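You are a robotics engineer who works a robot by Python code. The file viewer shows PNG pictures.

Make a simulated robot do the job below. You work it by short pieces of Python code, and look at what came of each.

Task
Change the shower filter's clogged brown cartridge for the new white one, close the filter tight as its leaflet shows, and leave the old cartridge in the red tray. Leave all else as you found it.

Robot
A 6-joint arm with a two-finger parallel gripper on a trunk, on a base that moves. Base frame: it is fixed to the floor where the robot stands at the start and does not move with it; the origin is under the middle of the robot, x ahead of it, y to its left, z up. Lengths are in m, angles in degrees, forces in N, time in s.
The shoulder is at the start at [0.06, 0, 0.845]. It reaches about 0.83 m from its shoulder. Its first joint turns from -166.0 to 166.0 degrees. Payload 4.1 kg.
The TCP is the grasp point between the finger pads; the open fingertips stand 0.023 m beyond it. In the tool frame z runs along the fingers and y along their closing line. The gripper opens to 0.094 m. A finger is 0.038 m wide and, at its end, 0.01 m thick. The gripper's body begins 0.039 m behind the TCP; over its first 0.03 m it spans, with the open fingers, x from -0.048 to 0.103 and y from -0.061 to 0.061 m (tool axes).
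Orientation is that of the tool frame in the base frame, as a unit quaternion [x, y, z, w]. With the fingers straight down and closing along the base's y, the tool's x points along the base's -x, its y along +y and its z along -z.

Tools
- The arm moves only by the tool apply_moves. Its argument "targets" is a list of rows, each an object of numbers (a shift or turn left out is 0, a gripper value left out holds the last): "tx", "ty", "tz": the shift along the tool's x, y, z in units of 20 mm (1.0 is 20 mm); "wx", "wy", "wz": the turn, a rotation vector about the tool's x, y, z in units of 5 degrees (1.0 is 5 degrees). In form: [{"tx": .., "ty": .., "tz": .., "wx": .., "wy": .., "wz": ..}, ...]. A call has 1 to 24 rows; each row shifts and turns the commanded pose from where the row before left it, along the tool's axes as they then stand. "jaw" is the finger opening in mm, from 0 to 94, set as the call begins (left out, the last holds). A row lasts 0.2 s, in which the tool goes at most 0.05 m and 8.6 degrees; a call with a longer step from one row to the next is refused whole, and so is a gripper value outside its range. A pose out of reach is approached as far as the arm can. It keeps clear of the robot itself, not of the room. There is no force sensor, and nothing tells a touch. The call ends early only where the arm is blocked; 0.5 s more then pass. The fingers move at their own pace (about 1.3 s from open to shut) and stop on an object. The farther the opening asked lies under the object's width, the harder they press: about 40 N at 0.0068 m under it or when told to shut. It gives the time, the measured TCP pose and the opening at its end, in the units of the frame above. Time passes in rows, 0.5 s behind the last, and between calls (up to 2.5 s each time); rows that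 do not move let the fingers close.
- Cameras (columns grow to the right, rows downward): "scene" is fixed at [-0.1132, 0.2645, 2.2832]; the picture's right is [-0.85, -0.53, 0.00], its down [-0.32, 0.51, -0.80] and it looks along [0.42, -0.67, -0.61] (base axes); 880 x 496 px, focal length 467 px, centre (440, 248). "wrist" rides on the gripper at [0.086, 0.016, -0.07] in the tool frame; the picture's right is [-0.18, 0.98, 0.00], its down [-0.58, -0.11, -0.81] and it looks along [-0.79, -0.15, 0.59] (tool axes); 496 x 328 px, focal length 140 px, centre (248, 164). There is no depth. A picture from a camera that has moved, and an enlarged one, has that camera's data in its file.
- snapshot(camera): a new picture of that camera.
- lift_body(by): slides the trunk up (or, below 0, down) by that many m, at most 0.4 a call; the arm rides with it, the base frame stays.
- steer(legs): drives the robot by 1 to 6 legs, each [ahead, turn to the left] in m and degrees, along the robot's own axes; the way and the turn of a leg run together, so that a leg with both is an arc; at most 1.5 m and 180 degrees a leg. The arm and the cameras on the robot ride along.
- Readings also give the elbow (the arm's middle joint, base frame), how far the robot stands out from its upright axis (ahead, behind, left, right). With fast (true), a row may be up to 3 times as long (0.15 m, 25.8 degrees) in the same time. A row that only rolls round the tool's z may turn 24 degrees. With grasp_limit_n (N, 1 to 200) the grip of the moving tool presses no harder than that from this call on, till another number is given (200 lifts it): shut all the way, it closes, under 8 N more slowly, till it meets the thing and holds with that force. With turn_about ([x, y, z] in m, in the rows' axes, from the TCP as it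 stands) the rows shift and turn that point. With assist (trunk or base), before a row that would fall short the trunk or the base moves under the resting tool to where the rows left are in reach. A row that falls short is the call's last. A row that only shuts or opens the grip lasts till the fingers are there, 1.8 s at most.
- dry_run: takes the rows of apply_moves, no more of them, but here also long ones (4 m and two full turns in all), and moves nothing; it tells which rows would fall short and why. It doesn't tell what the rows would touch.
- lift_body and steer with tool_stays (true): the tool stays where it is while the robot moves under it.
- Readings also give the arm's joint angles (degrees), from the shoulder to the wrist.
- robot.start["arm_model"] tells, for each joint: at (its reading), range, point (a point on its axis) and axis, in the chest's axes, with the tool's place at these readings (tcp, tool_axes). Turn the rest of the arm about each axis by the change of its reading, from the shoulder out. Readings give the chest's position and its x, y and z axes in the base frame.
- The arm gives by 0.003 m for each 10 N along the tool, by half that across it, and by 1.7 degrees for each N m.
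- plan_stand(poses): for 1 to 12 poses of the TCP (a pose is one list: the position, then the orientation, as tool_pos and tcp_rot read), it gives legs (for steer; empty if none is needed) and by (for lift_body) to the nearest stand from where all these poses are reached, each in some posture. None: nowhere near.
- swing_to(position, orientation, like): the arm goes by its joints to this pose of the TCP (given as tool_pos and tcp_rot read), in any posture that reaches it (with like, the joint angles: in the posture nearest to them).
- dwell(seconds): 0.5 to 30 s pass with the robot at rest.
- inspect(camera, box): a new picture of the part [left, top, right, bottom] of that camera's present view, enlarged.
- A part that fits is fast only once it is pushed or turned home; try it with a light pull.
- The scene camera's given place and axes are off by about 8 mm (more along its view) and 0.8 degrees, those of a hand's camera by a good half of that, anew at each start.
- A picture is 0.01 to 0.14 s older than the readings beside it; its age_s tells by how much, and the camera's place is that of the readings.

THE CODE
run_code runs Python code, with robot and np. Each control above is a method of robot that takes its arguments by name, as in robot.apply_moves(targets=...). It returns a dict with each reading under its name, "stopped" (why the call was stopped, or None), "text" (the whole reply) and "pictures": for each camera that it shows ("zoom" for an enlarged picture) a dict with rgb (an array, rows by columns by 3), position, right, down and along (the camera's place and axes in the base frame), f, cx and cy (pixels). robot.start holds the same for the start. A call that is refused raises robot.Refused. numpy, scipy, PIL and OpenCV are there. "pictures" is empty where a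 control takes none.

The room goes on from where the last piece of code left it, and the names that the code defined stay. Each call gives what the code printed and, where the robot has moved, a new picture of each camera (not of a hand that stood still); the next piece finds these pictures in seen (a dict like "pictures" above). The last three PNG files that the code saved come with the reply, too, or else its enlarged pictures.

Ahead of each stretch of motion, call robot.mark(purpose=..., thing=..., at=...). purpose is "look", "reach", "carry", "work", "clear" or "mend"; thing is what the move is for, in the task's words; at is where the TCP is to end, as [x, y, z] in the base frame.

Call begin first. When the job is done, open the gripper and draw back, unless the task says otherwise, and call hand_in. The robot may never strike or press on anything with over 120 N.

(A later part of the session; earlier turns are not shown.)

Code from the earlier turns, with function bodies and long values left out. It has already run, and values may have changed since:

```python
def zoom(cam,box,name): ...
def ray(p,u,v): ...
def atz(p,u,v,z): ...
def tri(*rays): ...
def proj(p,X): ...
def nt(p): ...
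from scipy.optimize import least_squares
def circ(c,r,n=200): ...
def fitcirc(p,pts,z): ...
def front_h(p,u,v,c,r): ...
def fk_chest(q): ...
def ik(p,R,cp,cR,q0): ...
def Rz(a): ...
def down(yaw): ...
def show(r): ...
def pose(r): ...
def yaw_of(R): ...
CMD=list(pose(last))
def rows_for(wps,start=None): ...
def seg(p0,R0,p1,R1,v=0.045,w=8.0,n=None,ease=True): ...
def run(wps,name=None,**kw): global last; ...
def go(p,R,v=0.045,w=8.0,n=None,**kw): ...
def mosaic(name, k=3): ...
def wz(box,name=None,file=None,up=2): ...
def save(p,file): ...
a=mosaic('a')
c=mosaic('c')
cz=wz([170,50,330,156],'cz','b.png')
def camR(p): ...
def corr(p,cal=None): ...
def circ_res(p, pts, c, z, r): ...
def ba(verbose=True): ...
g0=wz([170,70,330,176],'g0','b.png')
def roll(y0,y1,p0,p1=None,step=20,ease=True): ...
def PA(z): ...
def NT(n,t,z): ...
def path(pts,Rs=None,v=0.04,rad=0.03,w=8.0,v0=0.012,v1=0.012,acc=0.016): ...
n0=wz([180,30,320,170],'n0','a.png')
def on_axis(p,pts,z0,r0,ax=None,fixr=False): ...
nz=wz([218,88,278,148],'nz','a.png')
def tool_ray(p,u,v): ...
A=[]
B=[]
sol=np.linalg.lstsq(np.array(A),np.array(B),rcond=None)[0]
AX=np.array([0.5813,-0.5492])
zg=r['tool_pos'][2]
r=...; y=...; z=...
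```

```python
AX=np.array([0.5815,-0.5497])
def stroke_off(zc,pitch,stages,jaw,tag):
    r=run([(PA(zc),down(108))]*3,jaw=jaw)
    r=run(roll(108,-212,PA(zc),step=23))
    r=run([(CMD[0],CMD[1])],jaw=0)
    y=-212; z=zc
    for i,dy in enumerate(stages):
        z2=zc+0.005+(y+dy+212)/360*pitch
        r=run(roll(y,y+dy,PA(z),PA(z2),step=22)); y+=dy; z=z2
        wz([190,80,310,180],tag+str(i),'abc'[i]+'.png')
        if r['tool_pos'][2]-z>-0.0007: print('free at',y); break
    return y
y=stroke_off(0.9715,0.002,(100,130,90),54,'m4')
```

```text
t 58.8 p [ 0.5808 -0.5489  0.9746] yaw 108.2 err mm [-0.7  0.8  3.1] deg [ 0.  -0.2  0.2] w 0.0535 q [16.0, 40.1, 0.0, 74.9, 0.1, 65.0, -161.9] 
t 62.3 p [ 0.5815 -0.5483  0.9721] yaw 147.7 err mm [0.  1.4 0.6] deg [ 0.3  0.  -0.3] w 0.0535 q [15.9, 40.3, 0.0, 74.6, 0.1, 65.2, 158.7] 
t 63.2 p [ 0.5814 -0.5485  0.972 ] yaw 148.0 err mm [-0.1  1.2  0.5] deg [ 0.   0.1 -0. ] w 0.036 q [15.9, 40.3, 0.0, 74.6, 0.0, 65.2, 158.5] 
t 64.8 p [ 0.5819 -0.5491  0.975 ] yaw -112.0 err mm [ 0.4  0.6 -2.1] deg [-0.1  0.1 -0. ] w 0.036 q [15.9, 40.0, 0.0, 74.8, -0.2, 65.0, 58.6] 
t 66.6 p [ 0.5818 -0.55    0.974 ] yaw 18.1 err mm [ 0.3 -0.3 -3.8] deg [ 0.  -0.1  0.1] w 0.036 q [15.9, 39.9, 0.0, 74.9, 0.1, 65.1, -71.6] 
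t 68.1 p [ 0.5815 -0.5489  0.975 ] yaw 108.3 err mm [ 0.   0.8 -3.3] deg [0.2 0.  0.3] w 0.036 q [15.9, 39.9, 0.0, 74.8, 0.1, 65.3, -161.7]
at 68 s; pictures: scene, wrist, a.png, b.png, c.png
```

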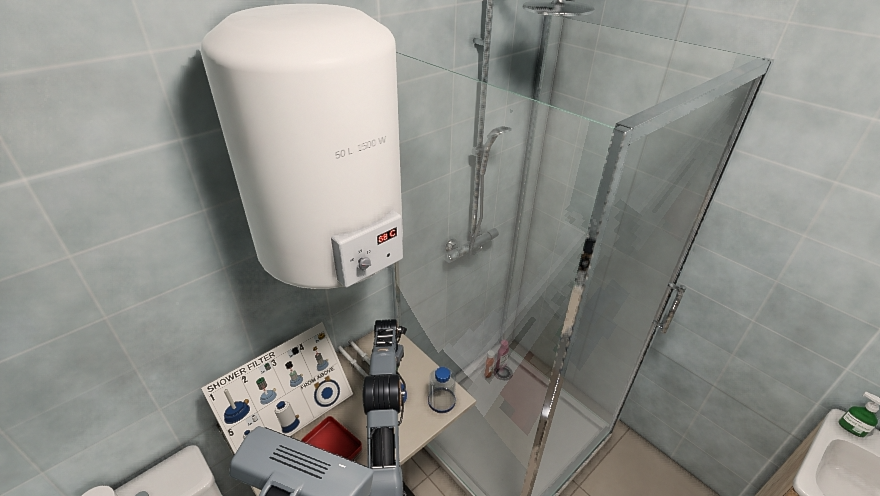

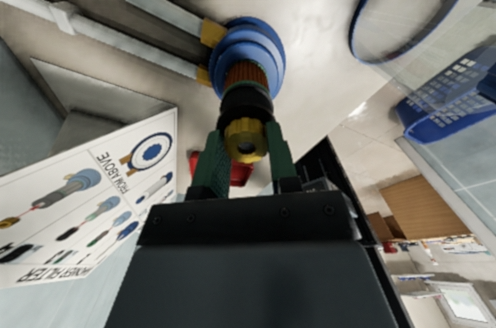

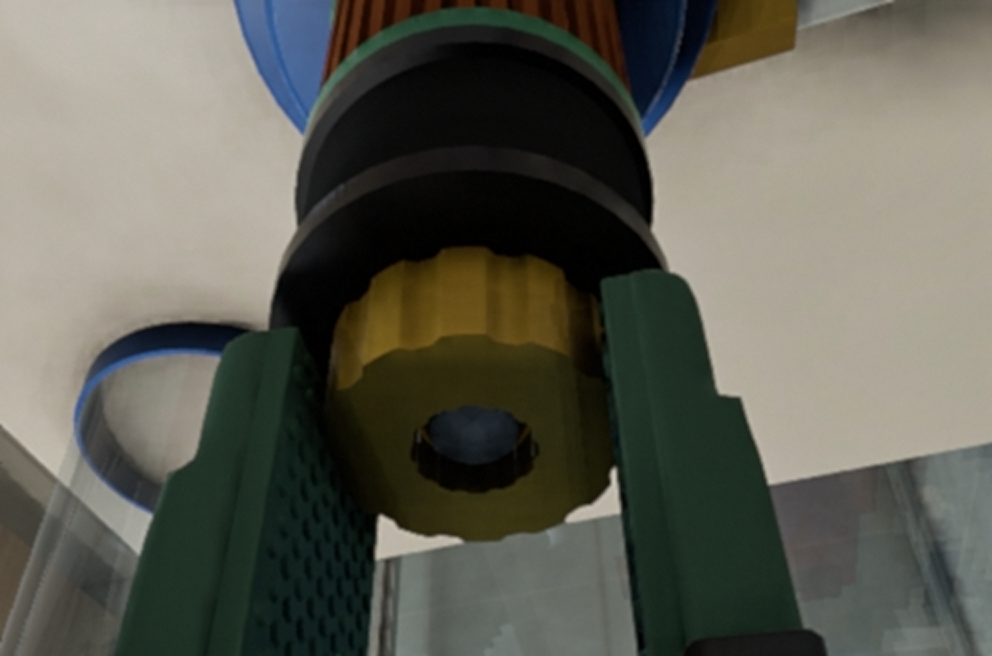

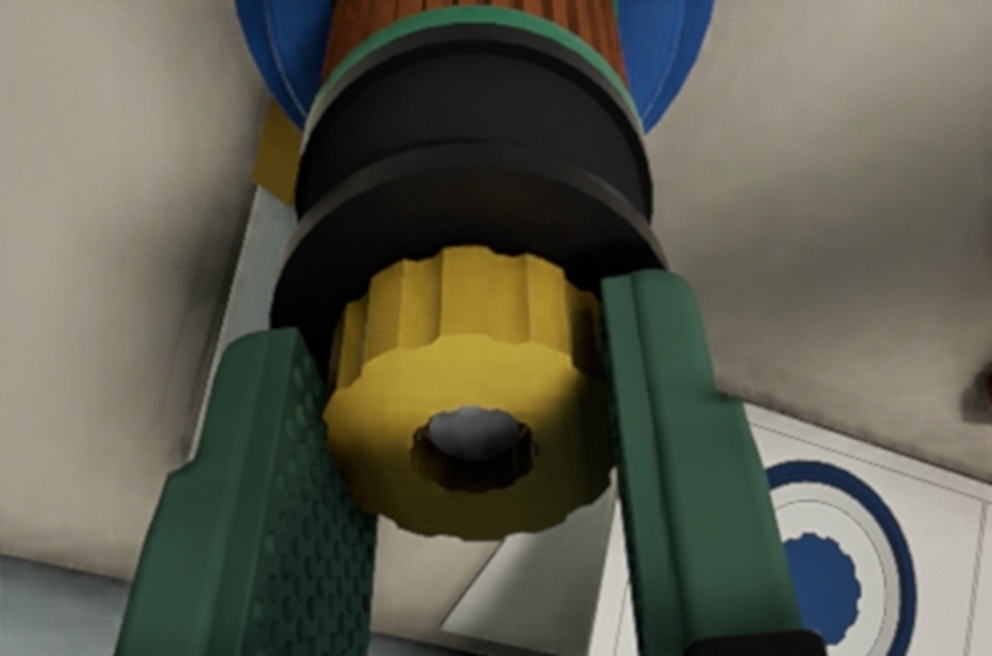

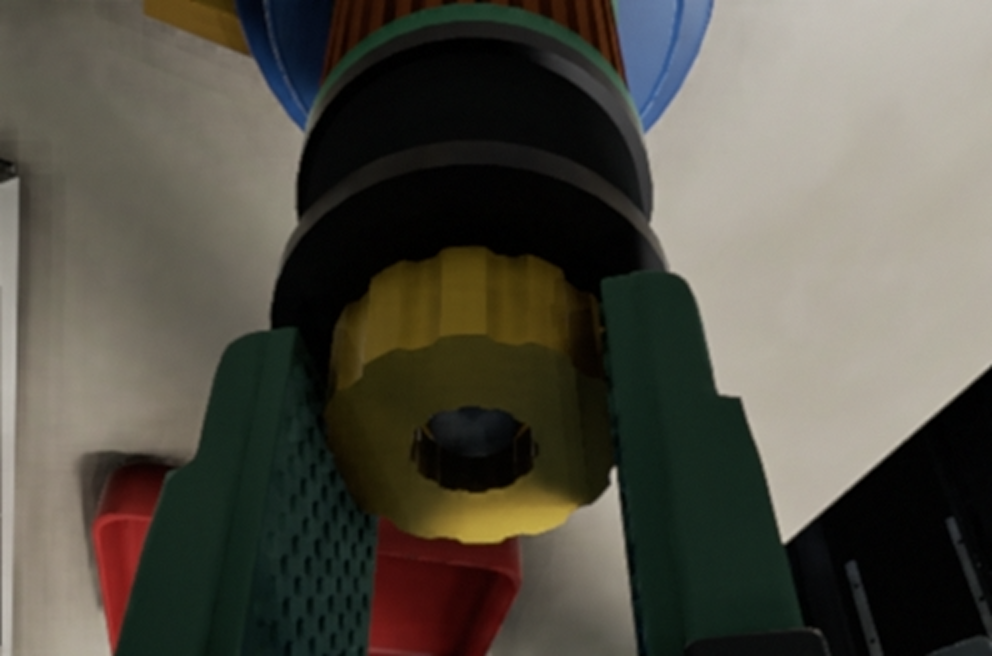

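```python
y=stroke_off(0.9730,0.002,(100,130,90),54,'m5')
```

```text
t 69.0 p [ 0.5808 -0.5475  0.9744] yaw 108.0 err mm [-0.7  2.2  1.4] deg [-0.2 -0.1 -0. ] w 0.0539 q [16.0, 39.9, 0.0, 75.0, 0.1, 64.9, -161.6] 
t 72.5 p [ 0.5813 -0.5473  0.9745] yaw 147.7 err mm [-0.2  2.4  1.5] deg [-0.1 -0.3 -0.3] w 0.0539 q [16.0, 39.9, 0.0, 75.0, 0.2, 64.9, 158.6] 
t 73.7 p [ 0.5812 -0.5472  0.9745] yaw 148.0 err mm [-0.3  2.5  1.5] deg [-0.2 -0.3 -0. ] w 0.0369 q [16.0, 39.9, 0.0, 75.0, 0.2, 64.9, 158.4] 
t 75.3 p [ 0.5812 -0.549   0.9755] yaw -111.9 err mm [-0.3  0.7 -3.1] deg [ 0.1 -0.1  0.1] w 0.036 q [16.0, 39.9, 0.0, 74.7, 0.1, 65.4, 58.3] 
t 77.2 p [ 0.5824 -0.5495  0.9752] yaw 17.9 err mm [ 0.9  0.2 -4.1] deg [ 0.1  0.  -0.1] w 0.036 q [15.9, 39.9, 0.0, 74.6, 0.0, 65.5, -71.5] 
t 78.8 p [ 0.5821 -0.5484  0.9775] yaw 108.2 err mm [ 0.6  1.3 -2.3] deg [0.2 0.  0.2] w 0.036 q [15.9, 39.8, 0.0, 74.6, 0.0, 65.6, -161.6]
at 79 s; pictures: scene, wrist, a.png, b.png, c.png
```

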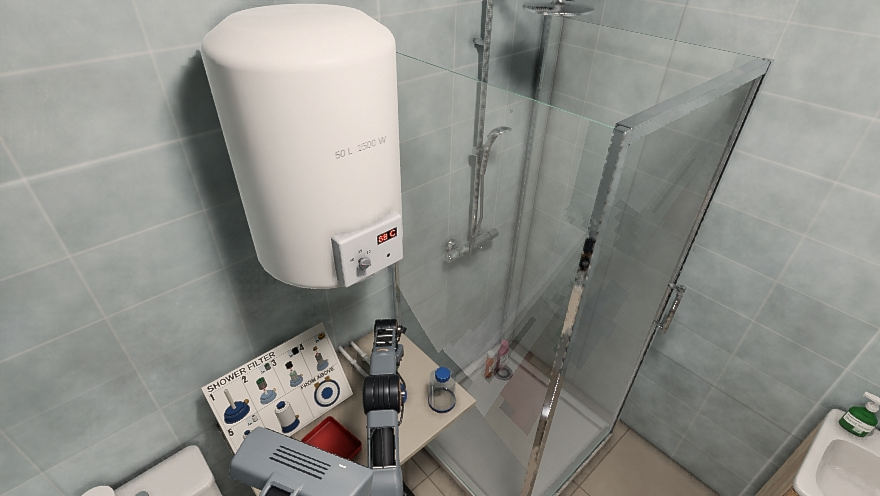

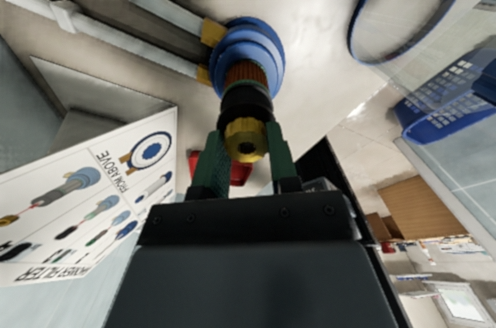

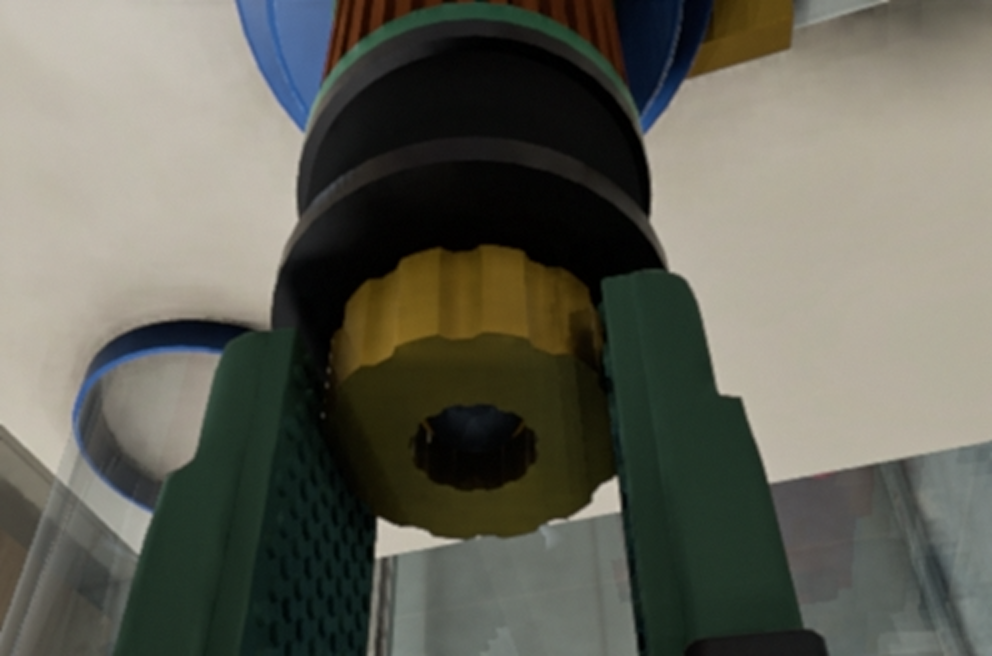

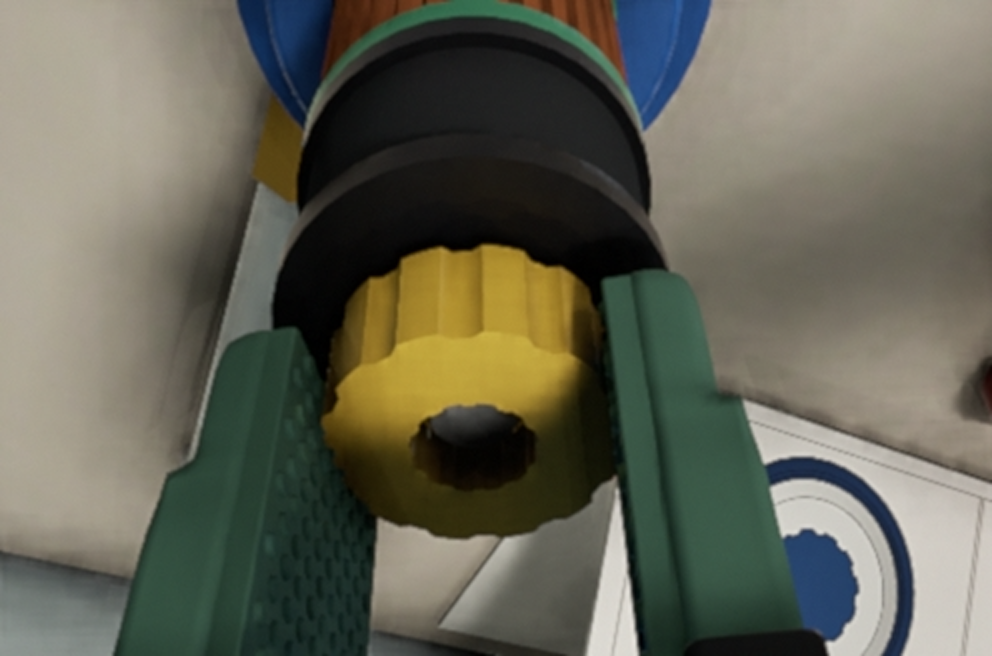

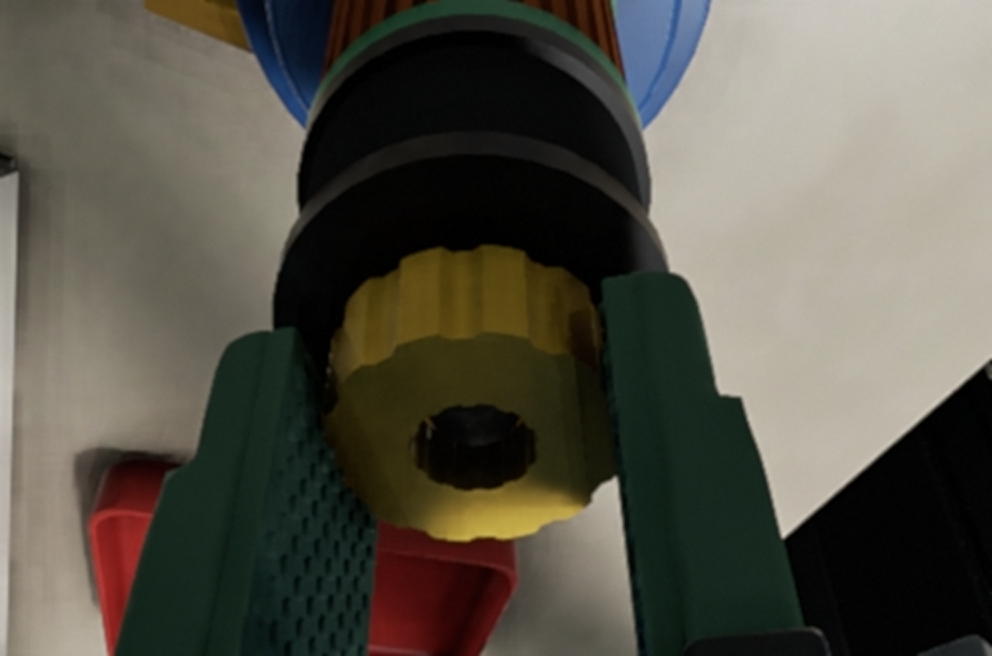

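```python
y=stroke_off(0.9745,0.0018,(150,170),54,'m6')
```

```text
t 79.7 p [ 0.5801 -0.5494  0.9764] yaw 108.2 err mm [-1.4  0.3  1.9] deg [0.2 0.  0.2] w 0.054 q [16.0, 39.9, 0.0, 74.6, 0.0, 65.6, -161.8] 
t 83.1 p [ 0.5809 -0.5478  0.9746] yaw 147.8 err mm [-0.6  1.9  0.1] deg [ 0.   0.  -0.2] w 0.054 q [15.9, 40.0, 0.0, 74.7, 0.0, 65.4, 158.7] 
t 84.3 p [ 0.5806 -0.5482  0.9746] yaw 148.0 err mm [-0.9  1.5  0.1] deg [ 0.  0. -0.] w 0.0371 q [15.9, 40.0, 0.0, 74.6, 0.0, 65.3, 158.6] 
t 86.4 p [ 0.5817 -0.5491  0.9808] yaw -62.0 err mm [0.2 0.6 0.5] deg [-0.1 -0.1 -0. ] w 0.0371 q [16.0, 39.6, 0.0, 74.4, 0.1, 65.8, 8.5] 
free at -62
at 86 s; pictures: scene, wrist, a.png
```

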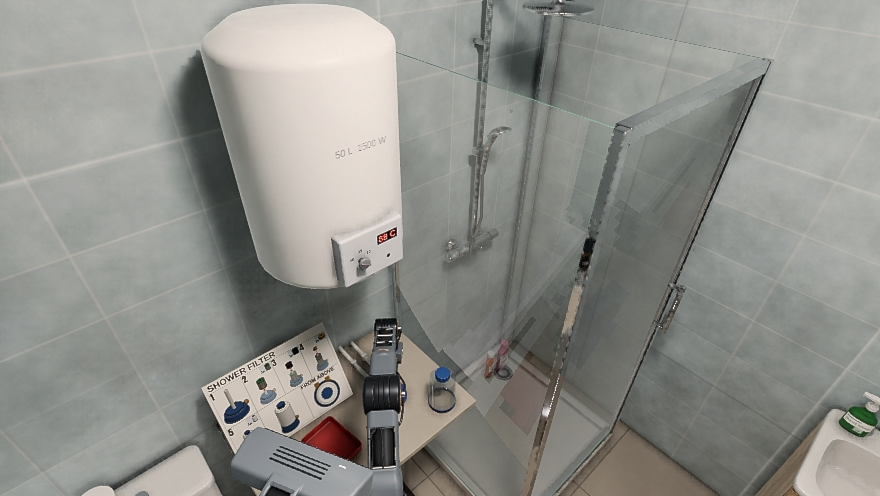

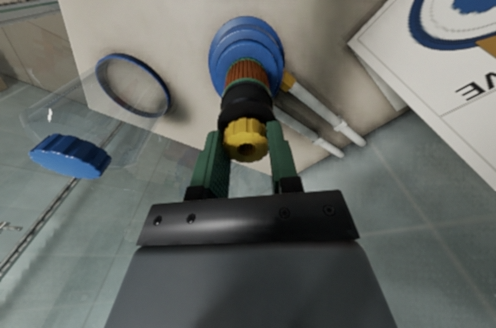

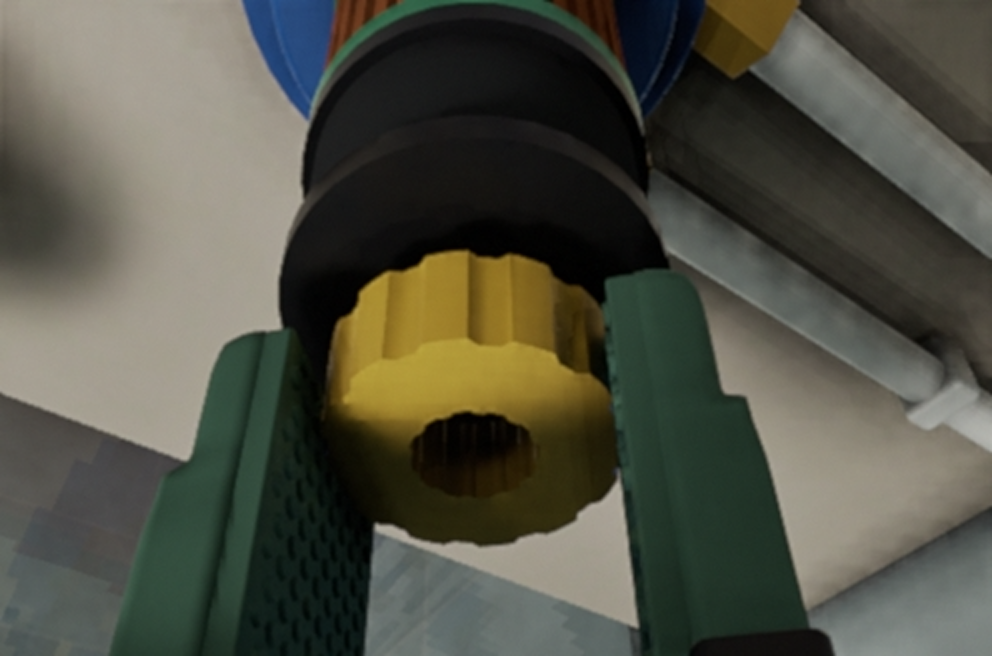

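```python
NS=NT(0.552,-0.342,0)[:2]; print(NS)
robot.mark(purpose='carry',thing="brass nut",at=[*NS,0.832])
wps=path([PA(1.015),np.r_[NS,1.0],np.r_[NS,0.842]],rad=0.02,v0=0.005,acc=0.01,v1=0.008)
r=run(wps)
r=go(np.r_[NS,0.830],CMD[1],v=0.005)
while r['tool_pos'][2]-CMD[0][2]<0.003 and CMD[0][2]>0.822:
    r=go(CMD[0]-[0,0,0.002],CMD[1],n=1)
wz([190,80,310,180],'ns','a.png');
```

```text
[ 0.433  -0.4839]
t 89.2 p [ 0.4342 -0.4835  0.8434] yaw -62.3 err mm [1.2 0.4 1.4] deg [-0.1 -0.2 -0.3] w 0.0371 q [27.0, 33.8, 0.0, 113.4, 0.3, 32.6, -2.5] 
t 90.3 p [ 0.4337 -0.4823  0.83  ] yaw -62.3 err mm [0.7 1.6 0. ] deg [-0.1 -0.2 -0.3] w 0.0371 q [27.0, 35.5, 0.0, 113.5, 0.3, 30.9, -2.5] 
t 90.7 p [ 0.4337 -0.4824  0.8296] yaw -62.3 err mm [0.7 1.5 1.6] deg [-0.1 -0.2 -0.3] w 0.0371 q [27.0, 35.6, 0.0, 113.4, 0.1, 30.9, -2.4] 
t 91.1 p [ 0.4337 -0.4824  0.8295] yaw -62.3 err mm [0.7 1.5 3.5] deg [-0.1 -0.2 -0.3] w 0.0371 q [27.0, 35.6, 0.0, 113.3, 0.2, 30.9, -2.4]
at 91 s; pictures: scene, wrist, a.png
```

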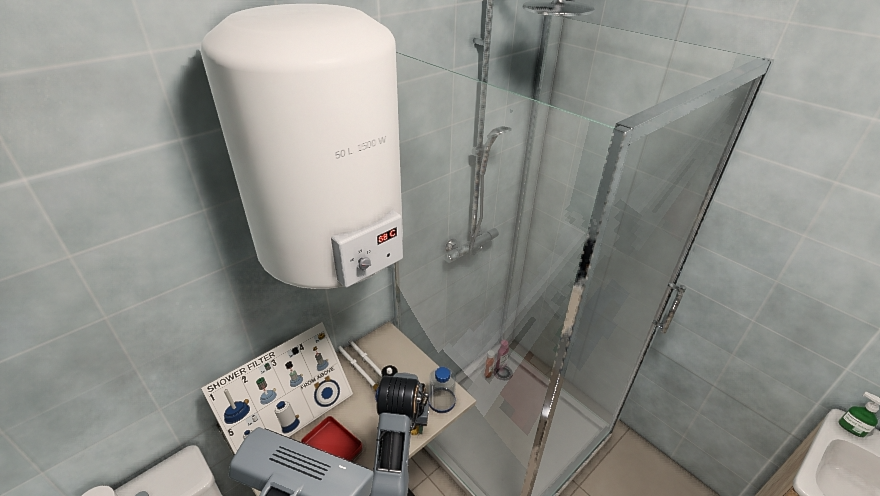

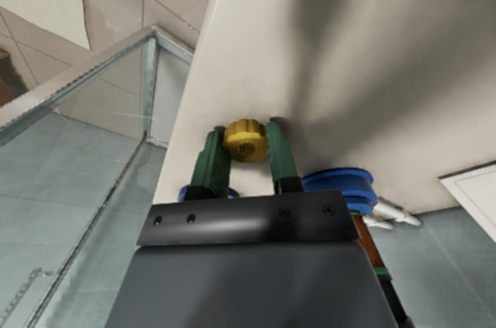

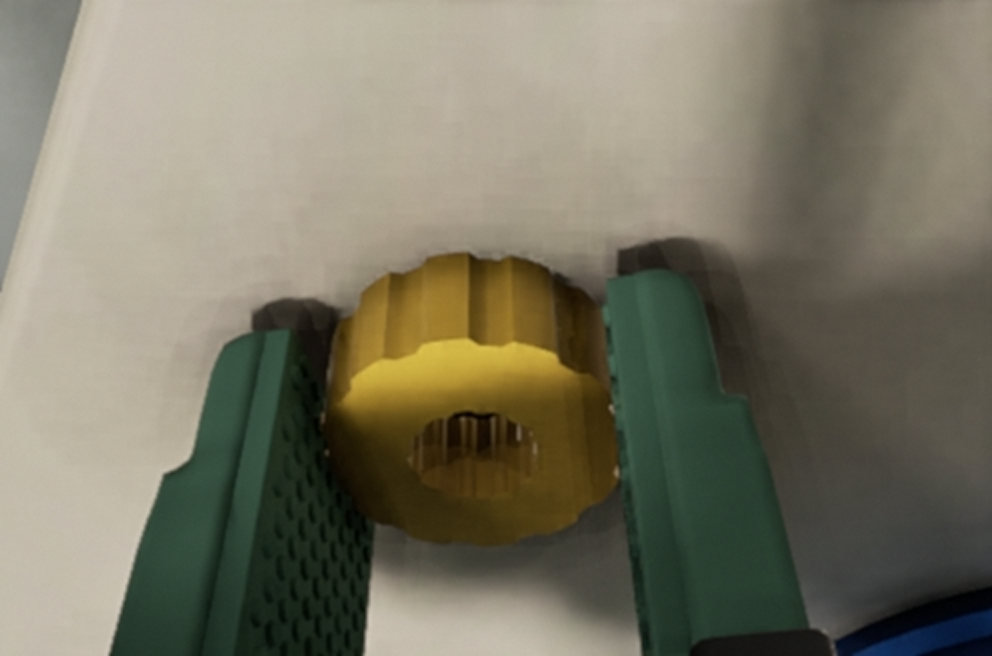

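```python
robot.mark(purpose='clear',thing="brass nut",at=[*NS,0.87])
r=run([(np.r_[NS,0.829],CMD[1])]*3,jaw=56)
robot.mark(purpose='reach',thing="black spacer",at=[*AX,0.934])
wps=path([np.r_[NS,1.01],PA(1.01),PA(0.985)],rad=0.025,v1=0.008)
r=run(wps,jaw=80)
p0=wz([180,30,320,170],'p0','a.png'); p1=wz([208,78,288,148],'p1','b.png')
```

```text
t 91.8 p [ 0.4334 -0.4828  0.8283] yaw -62.3 err mm [ 0.4  1.1 -0.7] deg [-0.1 -0.2 -0.3] w 0.0558 q [27.0, 35.7, 0.0, 113.4, 0.2, 30.7, -2.4] 
t 94.4 p [ 0.5816 -0.5508  0.9847] yaw -62.3 err mm [ 0.1 -1.1 -0.3] deg [-0.1 -0.1 -0.3] w 0.0802 q [16.0, 39.5, 0.0, 73.8, 0.0, 66.6, 8.7]
at 94 s; pictures: scene, wrist, a.png, b.png
```

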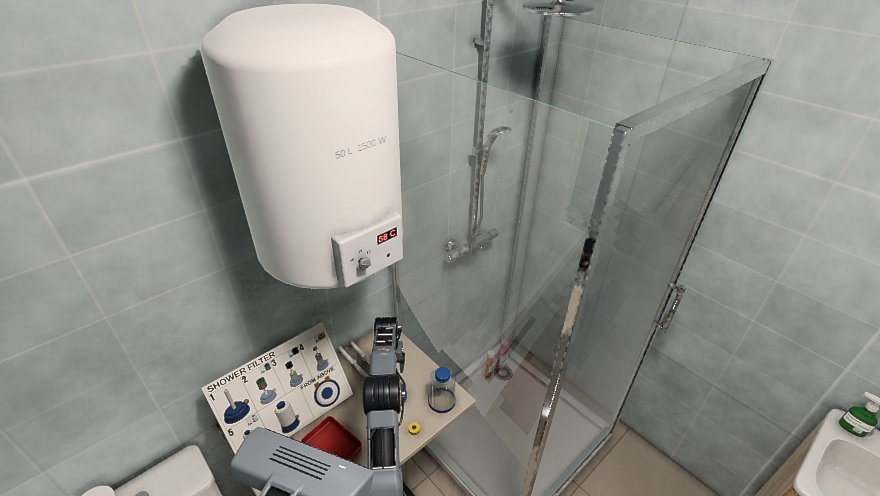

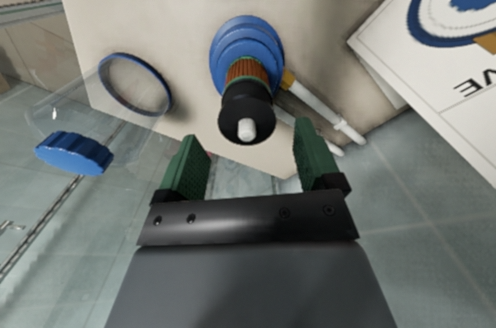

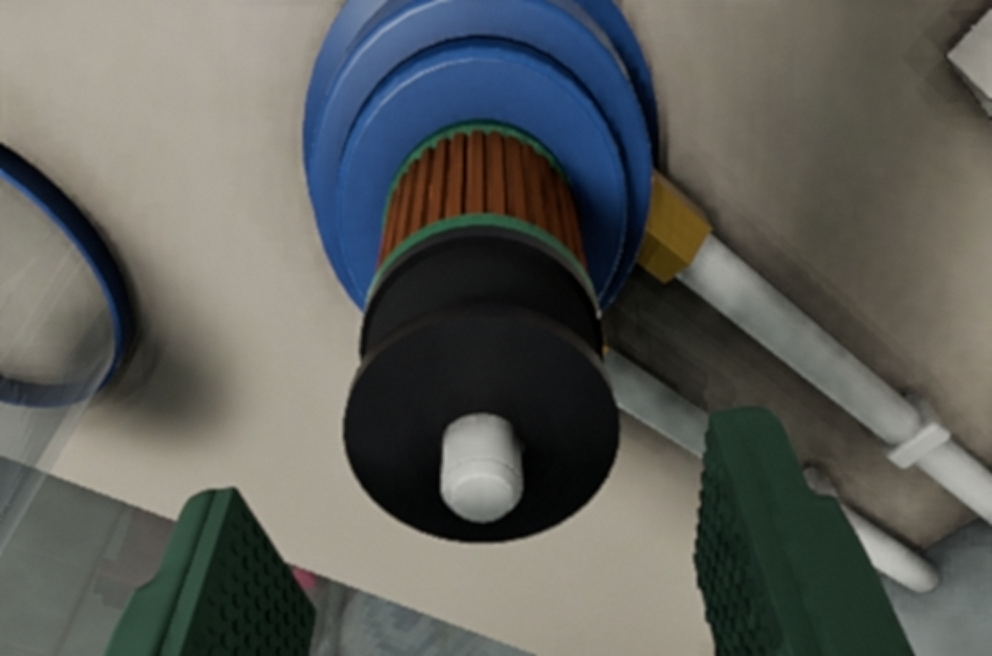

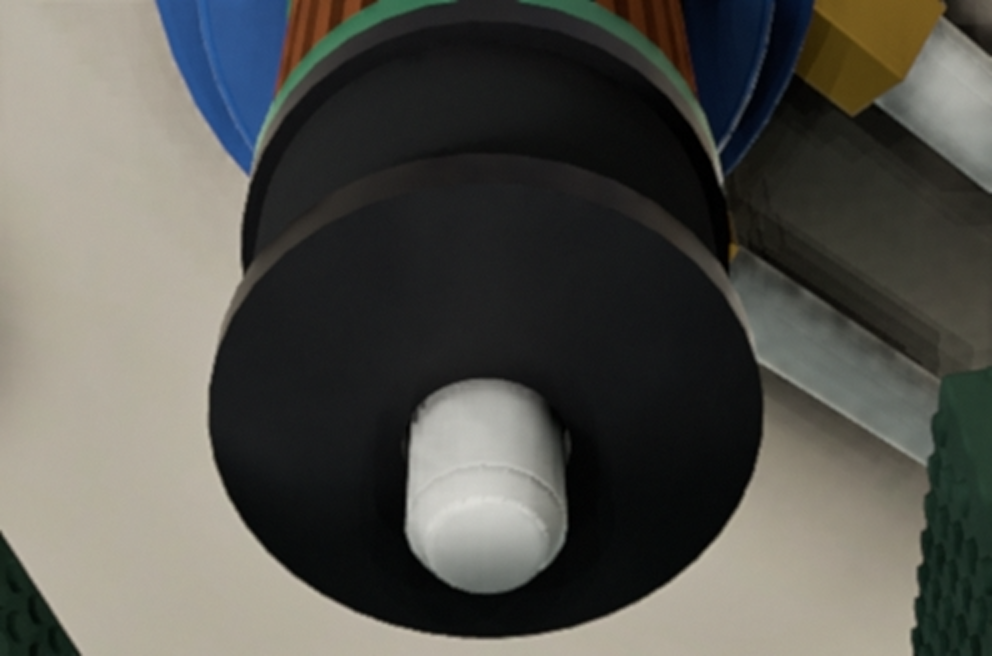

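```python
def toolview(p):
    q=corr(p);tp,tR=p['tool'];q=dict(q)
    F=np.diag([-1.,1,-1])  # frame: x = away from camera side, y = tool y, z up, origin TCP
    q['position']=F@tR.T@(q['position']-tp)
    for k in('right','down','along'): q[k]=F@tR.T@q[k]
    return q
def fit_r(p,pts,r,z0):
    q=toolview(p)
    s=least_squares(lambda x:circ_res(q,pts,x[:2],x[2],r),[0,0,z0],x_scale=1e-3); return (s.x*1000).round(2),np.abs(s.fun).max().round(1)
def fit_z(p,pts,z,r0):
    q=toolview(p)
    s=least_squares(lambda x:circ_res(q,pts,x[:2],z,x[2]),[0,0,r0],x_scale=1e-3); return (s.x*1000).round(2),np.abs(s.fun).max().round(1)
sp=[(209,405),(225,485),(280,560),(370,617),(485,638),(600,617),(695,560),(748,485),(763,405),(700,265),(600,200),(485,182),(370,202),(270,275)]
for zz in (-0.038,-0.040,-0.042): print(zz,fit_z(p1,sp,zz,0.028))
pt=[(425,545),(445,510),(487,497),(530,512),(548,545),(528,582),(487,594),(445,582)]
for zz in (-0.024,-0.026): print(zz,fit_z(p1,pt,zz,0.006))
print('cart bottom',on_axis(p0,[(385,205),(410,158),(445,130),(485,121),(525,133),(560,165)],.85,.029,fixr=True),'cart top',on_axis(p0,[(372,290),(400,254),(440,230),(485,224),(540,237),(585,280)],.909,.029,fixr=True))
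r=go(PA(0.933),down(-62),v=0.018)
r=run([(CMD[0],CMD[1])],jaw=0)
p2=wz([180,90,320,200],'p2','a.png')
```

```text
-0.038 (array([-3.29,  1.48, 27.75]), np.float64(3.1))
-0.04 (array([-1.72,  1.16, 28.26]), np.float64(3.1))
-0.042 (array([-0.15,  0.85, 28.77]), np.float64(3.1))
-0.024 (array([-2.72,  1.27,  6.03]), np.float64(1.1))
-0.026 (array([-0.91,  0.9 ,  6.15]), np.float64(1.1))
cart bottom (array([0.8509]), np.float64(5.1)) cart top (array([0.9092]), np.float64(4.4))
t 95.8 p [ 0.5812 -0.5483  0.9334] yaw -62.3 err mm [-0.3  1.4  0.4] deg [-0.1 -0.2 -0.3] w 0.0802 q [15.9, 43.0, 0.0, 77.1, 0.1, 59.7, 8.8] 
t 97.2 p [ 0.5813 -0.5483  0.9334] yaw -62.3 err mm [-0.2  1.4  0.4] deg [-0.2 -0.1 -0.3] w 0.0563 q [15.8, 43.0, 0.0, 77.2, 0.0, 59.7, 8.9]
at 97 s; pictures: scene, wrist, a.png
```

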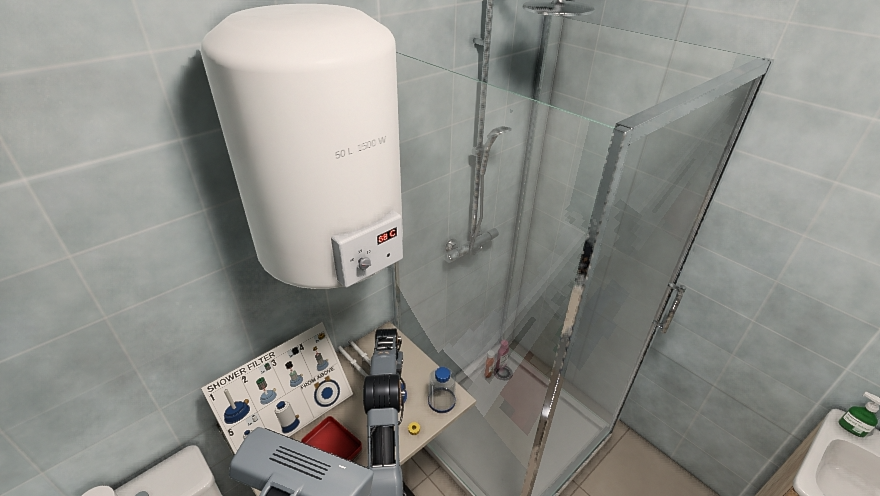

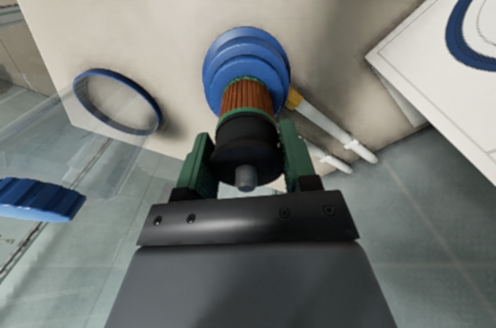

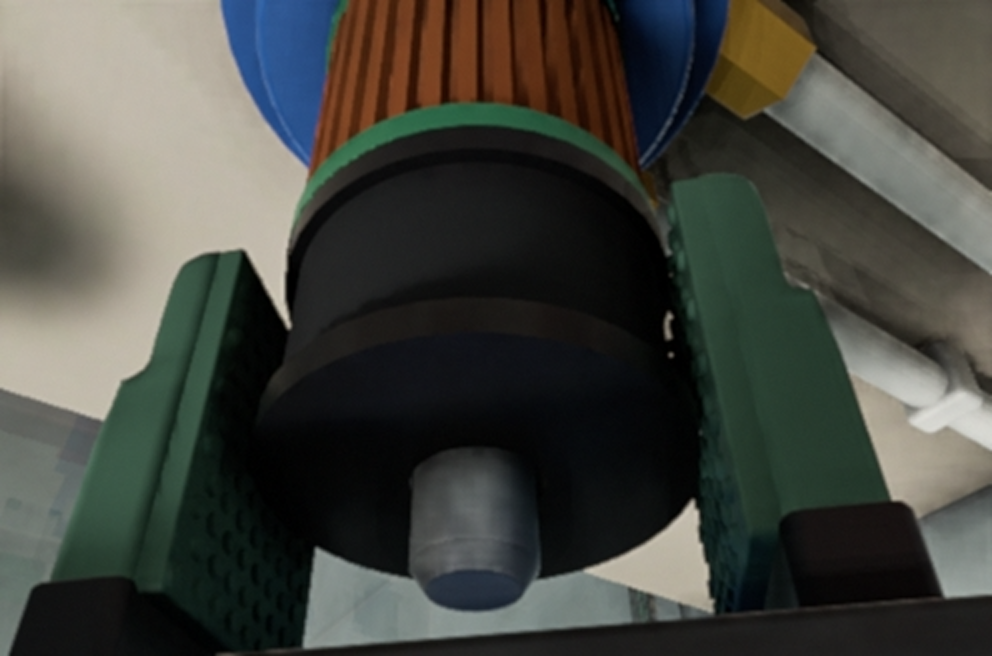

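```python
SS=NT(0.553,-0.25,0)[:2]; print(SS)
robot.mark(purpose='carry',thing="black spacer",at=[*SS,0.83])
r=run([(PA(z),down(-62)) for z in (0.935,0.939,0.945,0.952)])
p3=wz([180,90,320,200],'p3','a.png')
```

```text
[ 0.4599 -0.396 ]
t 98.4 p [ 0.5825 -0.5478  0.9531] yaw -62.3 err mm [1.  1.9 1.1] deg [-0.2 -0.1 -0.3] w 0.0563 q [15.9, 41.4, 0.0, 76.2, 0.0, 62.2, 8.8]
at 98 s; pictures: scene, wrist, a.png
```

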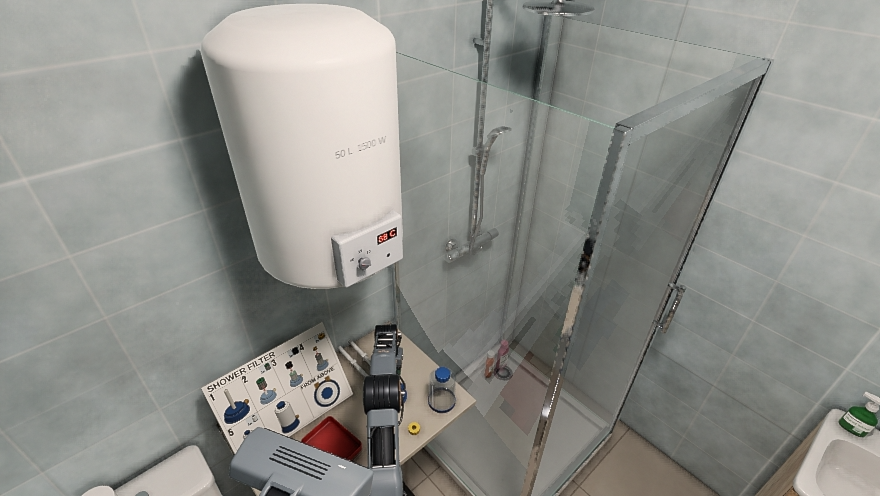

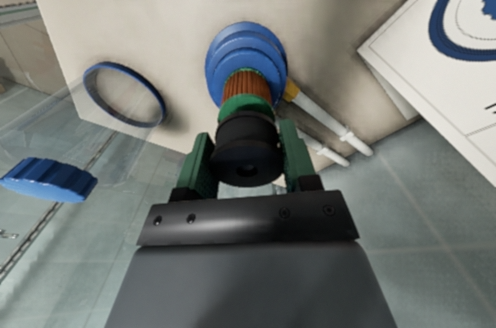

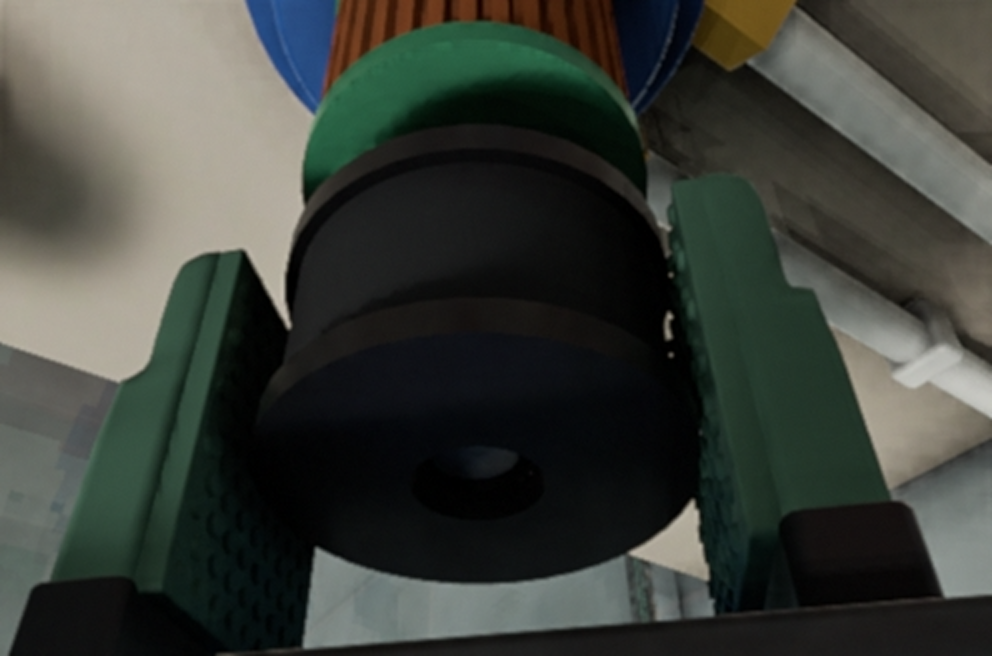

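```python
wps=path([PA(1.02),np.r_[SS,1.0],np.r_[SS,0.845]],rad=0.02,v0=0.008,acc=0.01,v1=0.008)
r=run(wps)
q=mosaic('sp'); save(q,'a.png')
r=go(np.r_[SS,0.827],CMD[1],v=0.006)
while r['tool_pos'][2]-CMD[0][2]<0.0025 and CMD[0][2]>0.822:
    r=go(CMD[0]-[0,0,0.002],CMD[1],n=1)
wz([180,90,320,200],'p4','b.png');
```

```text
t 101.6 p [ 0.4621 -0.3937  0.8452] yaw -62.3 err mm [2.2 2.3 0.2] deg [-0.2 -0.1 -0.3] w 0.0563 q [16.7, 26.4, 0.0, 127.3, 0.0, 26.2, 8.0] 
t 102.7 p [ 0.4603 -0.3944  0.8283] yaw -62.3 err mm [0.4 1.6 1.3] deg [-0.2 -0.1 -0.3] w 0.0563 q [16.8, 29.2, 0.0, 126.9, -0.1, 23.8, 7.9] 
t 103.1 p [ 0.4603 -0.3946  0.8282] yaw -62.4 err mm [0.4 1.4 3.2] deg [-0.3 -0.1 -0.4] w 0.0563 q [16.8, 29.3, 0.0, 126.8, -0.2, 23.8, 8.1]
at 103 s; pictures: scene, wrist, a.png, b.png
```

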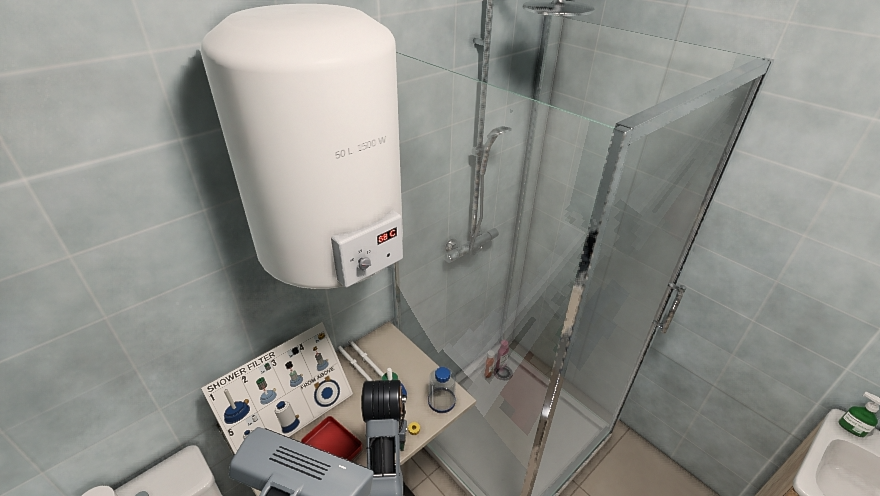

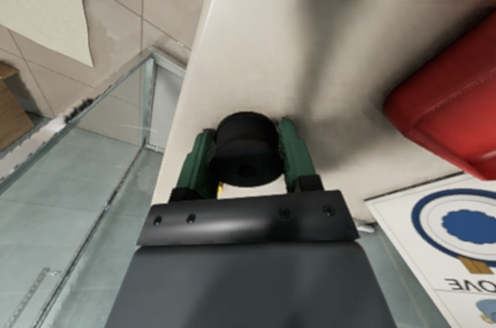

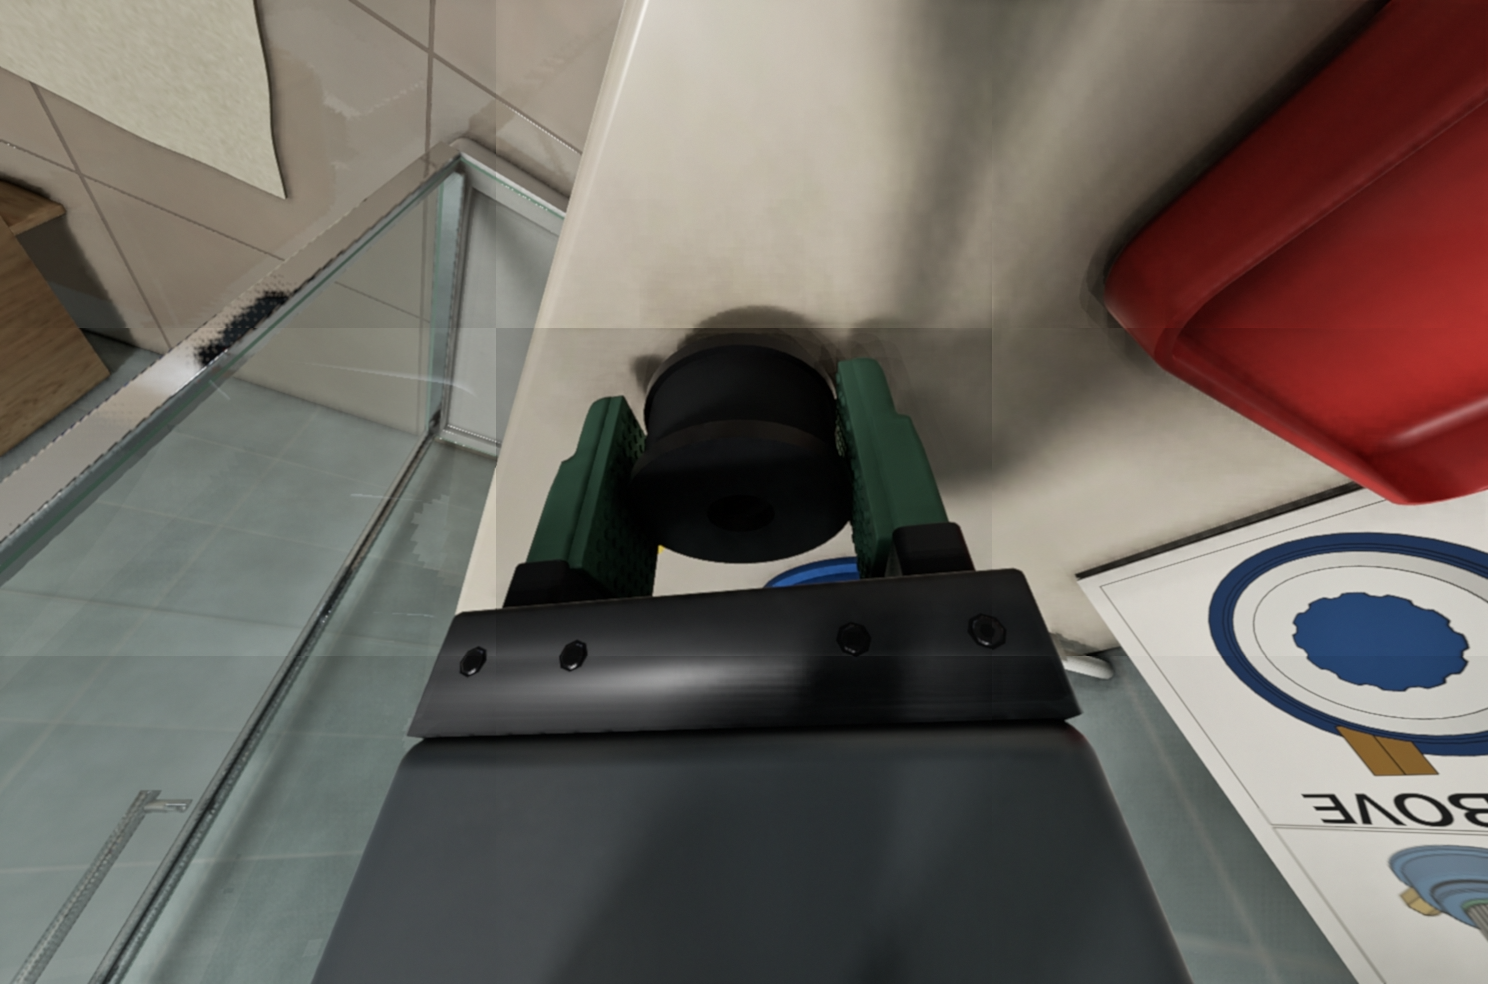

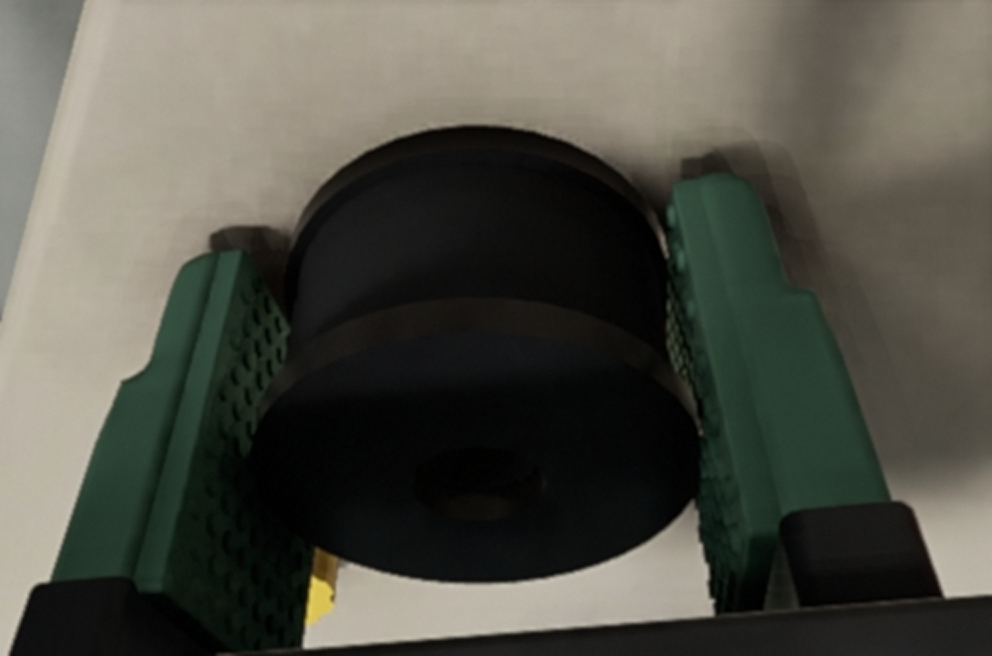

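```python
robot.mark(purpose='clear',thing="black spacer",at=[*SS,0.88])
r=run([(np.r_[SS,0.8278],CMD[1])]*3,jaw=76)
robot.mark(purpose='reach',thing="clogged brown cartridge",at=[*AX,0.922])
wps=path([np.r_[SS,1.01],PA(1.01),PA(0.9235)],rad=0.025,v1=0.006,acc=0.012)
r=run(wps)
o0=wz([180,60,320,210],'o0','a.png')
```

```text
t 103.8 p [ 0.4603 -0.3946  0.8281] yaw -62.4 err mm [0.4 1.4 0.3] deg [-0.3 -0.1 -0.4] w 0.0763 q [16.8, 29.2, 0.0, 126.8, -0.2, 23.8, 8.1] 
t 107.0 p [ 0.582  -0.5486  0.9229] yaw -62.4 err mm [ 0.5  1.1 -0.6] deg [-0.3 -0.1 -0.4] w 0.0763 q [16.0, 43.8, 0.0, 77.4, -0.1, 58.7, 8.8]
at 107 s; pictures: scene, wrist, a.png
```

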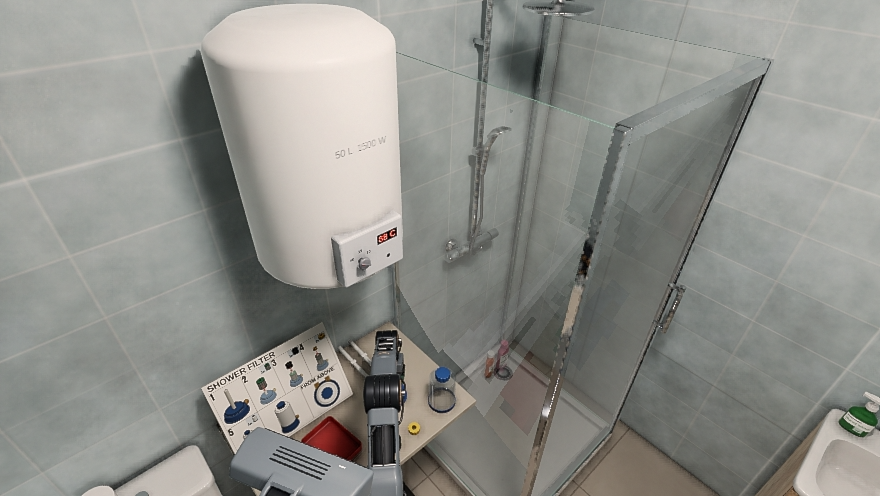

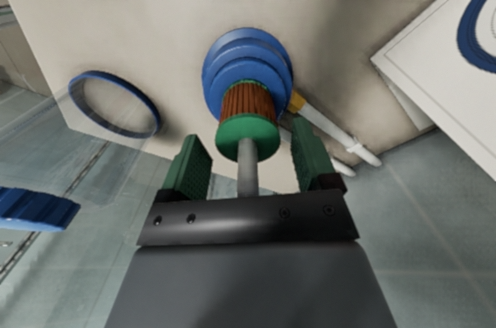

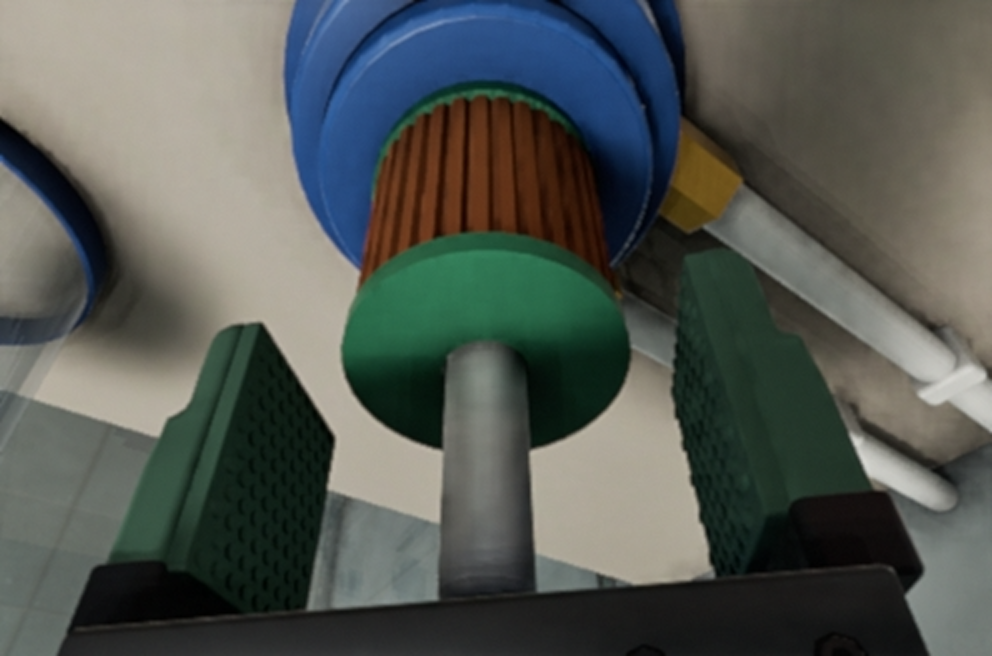

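```python
ct=[(342,350),(355,397),(395,432),(440,448),(535,448),(580,429),(618,392),(631,345),(610,297),(560,264),(490,248),(420,262),(365,300)]
for zz in (-0.013,-0.015,-0.017): print(fit_z(o0,ct,zz,0.029))
r=run([(PA(0.9215),down(-62))])
r=run([(CMD[0],CMD[1])],jaw=0,grasp_limit_n=30)
o1=wz([180,60,320,210],'o1','a.png')
TR=NT(0.688,-0.108,0)[:2]; print(TR)
robot.mark(purpose='carry',thing="clogged brown cartridge",at=[*TR,0.885])
r=run([(PA(z),down(-62)) for z in (0.9235,0.927,0.932,0.938)])
o2=wz([180,60,320,210],'o2','b.png')
```

```text
(array([-2.38,  0.67, 27.24]), np.float64(2.7))
(array([-0.35,  0.28, 27.9 ]), np.float64(2.7))
(array([ 1.67, -0.11, 28.56]), np.float64(2.7))
t 107.4 p [ 0.5808 -0.5489  0.923 ] yaw -62.4 err mm [-0.7  0.8  1.5] deg [-0.3 -0.1 -0.4] w 0.0763 q [16.0, 43.9, 0.0, 77.4, -0.1, 58.5, 8.8] 
t 108.8 p [ 0.5808 -0.5488  0.9229] yaw -62.4 err mm [-0.7  0.9  1.4] deg [-0.2 -0.1 -0.4] w 0.056 q [16.0, 43.9, 0.0, 77.4, 0.0, 58.4, 8.8] 
[ 0.6295 -0.2979]
t 109.9 p [ 0.5815 -0.5491  0.9379] yaw -62.4 err mm [ 0.   0.6 -0.1] deg [-0.1 -0.1 -0.4] w 0.056 q [16.0, 42.8, 0.0, 76.5, 0.0, 60.5, 8.8]
at 110 s; pictures: scene, wrist, a.png, b.png
```

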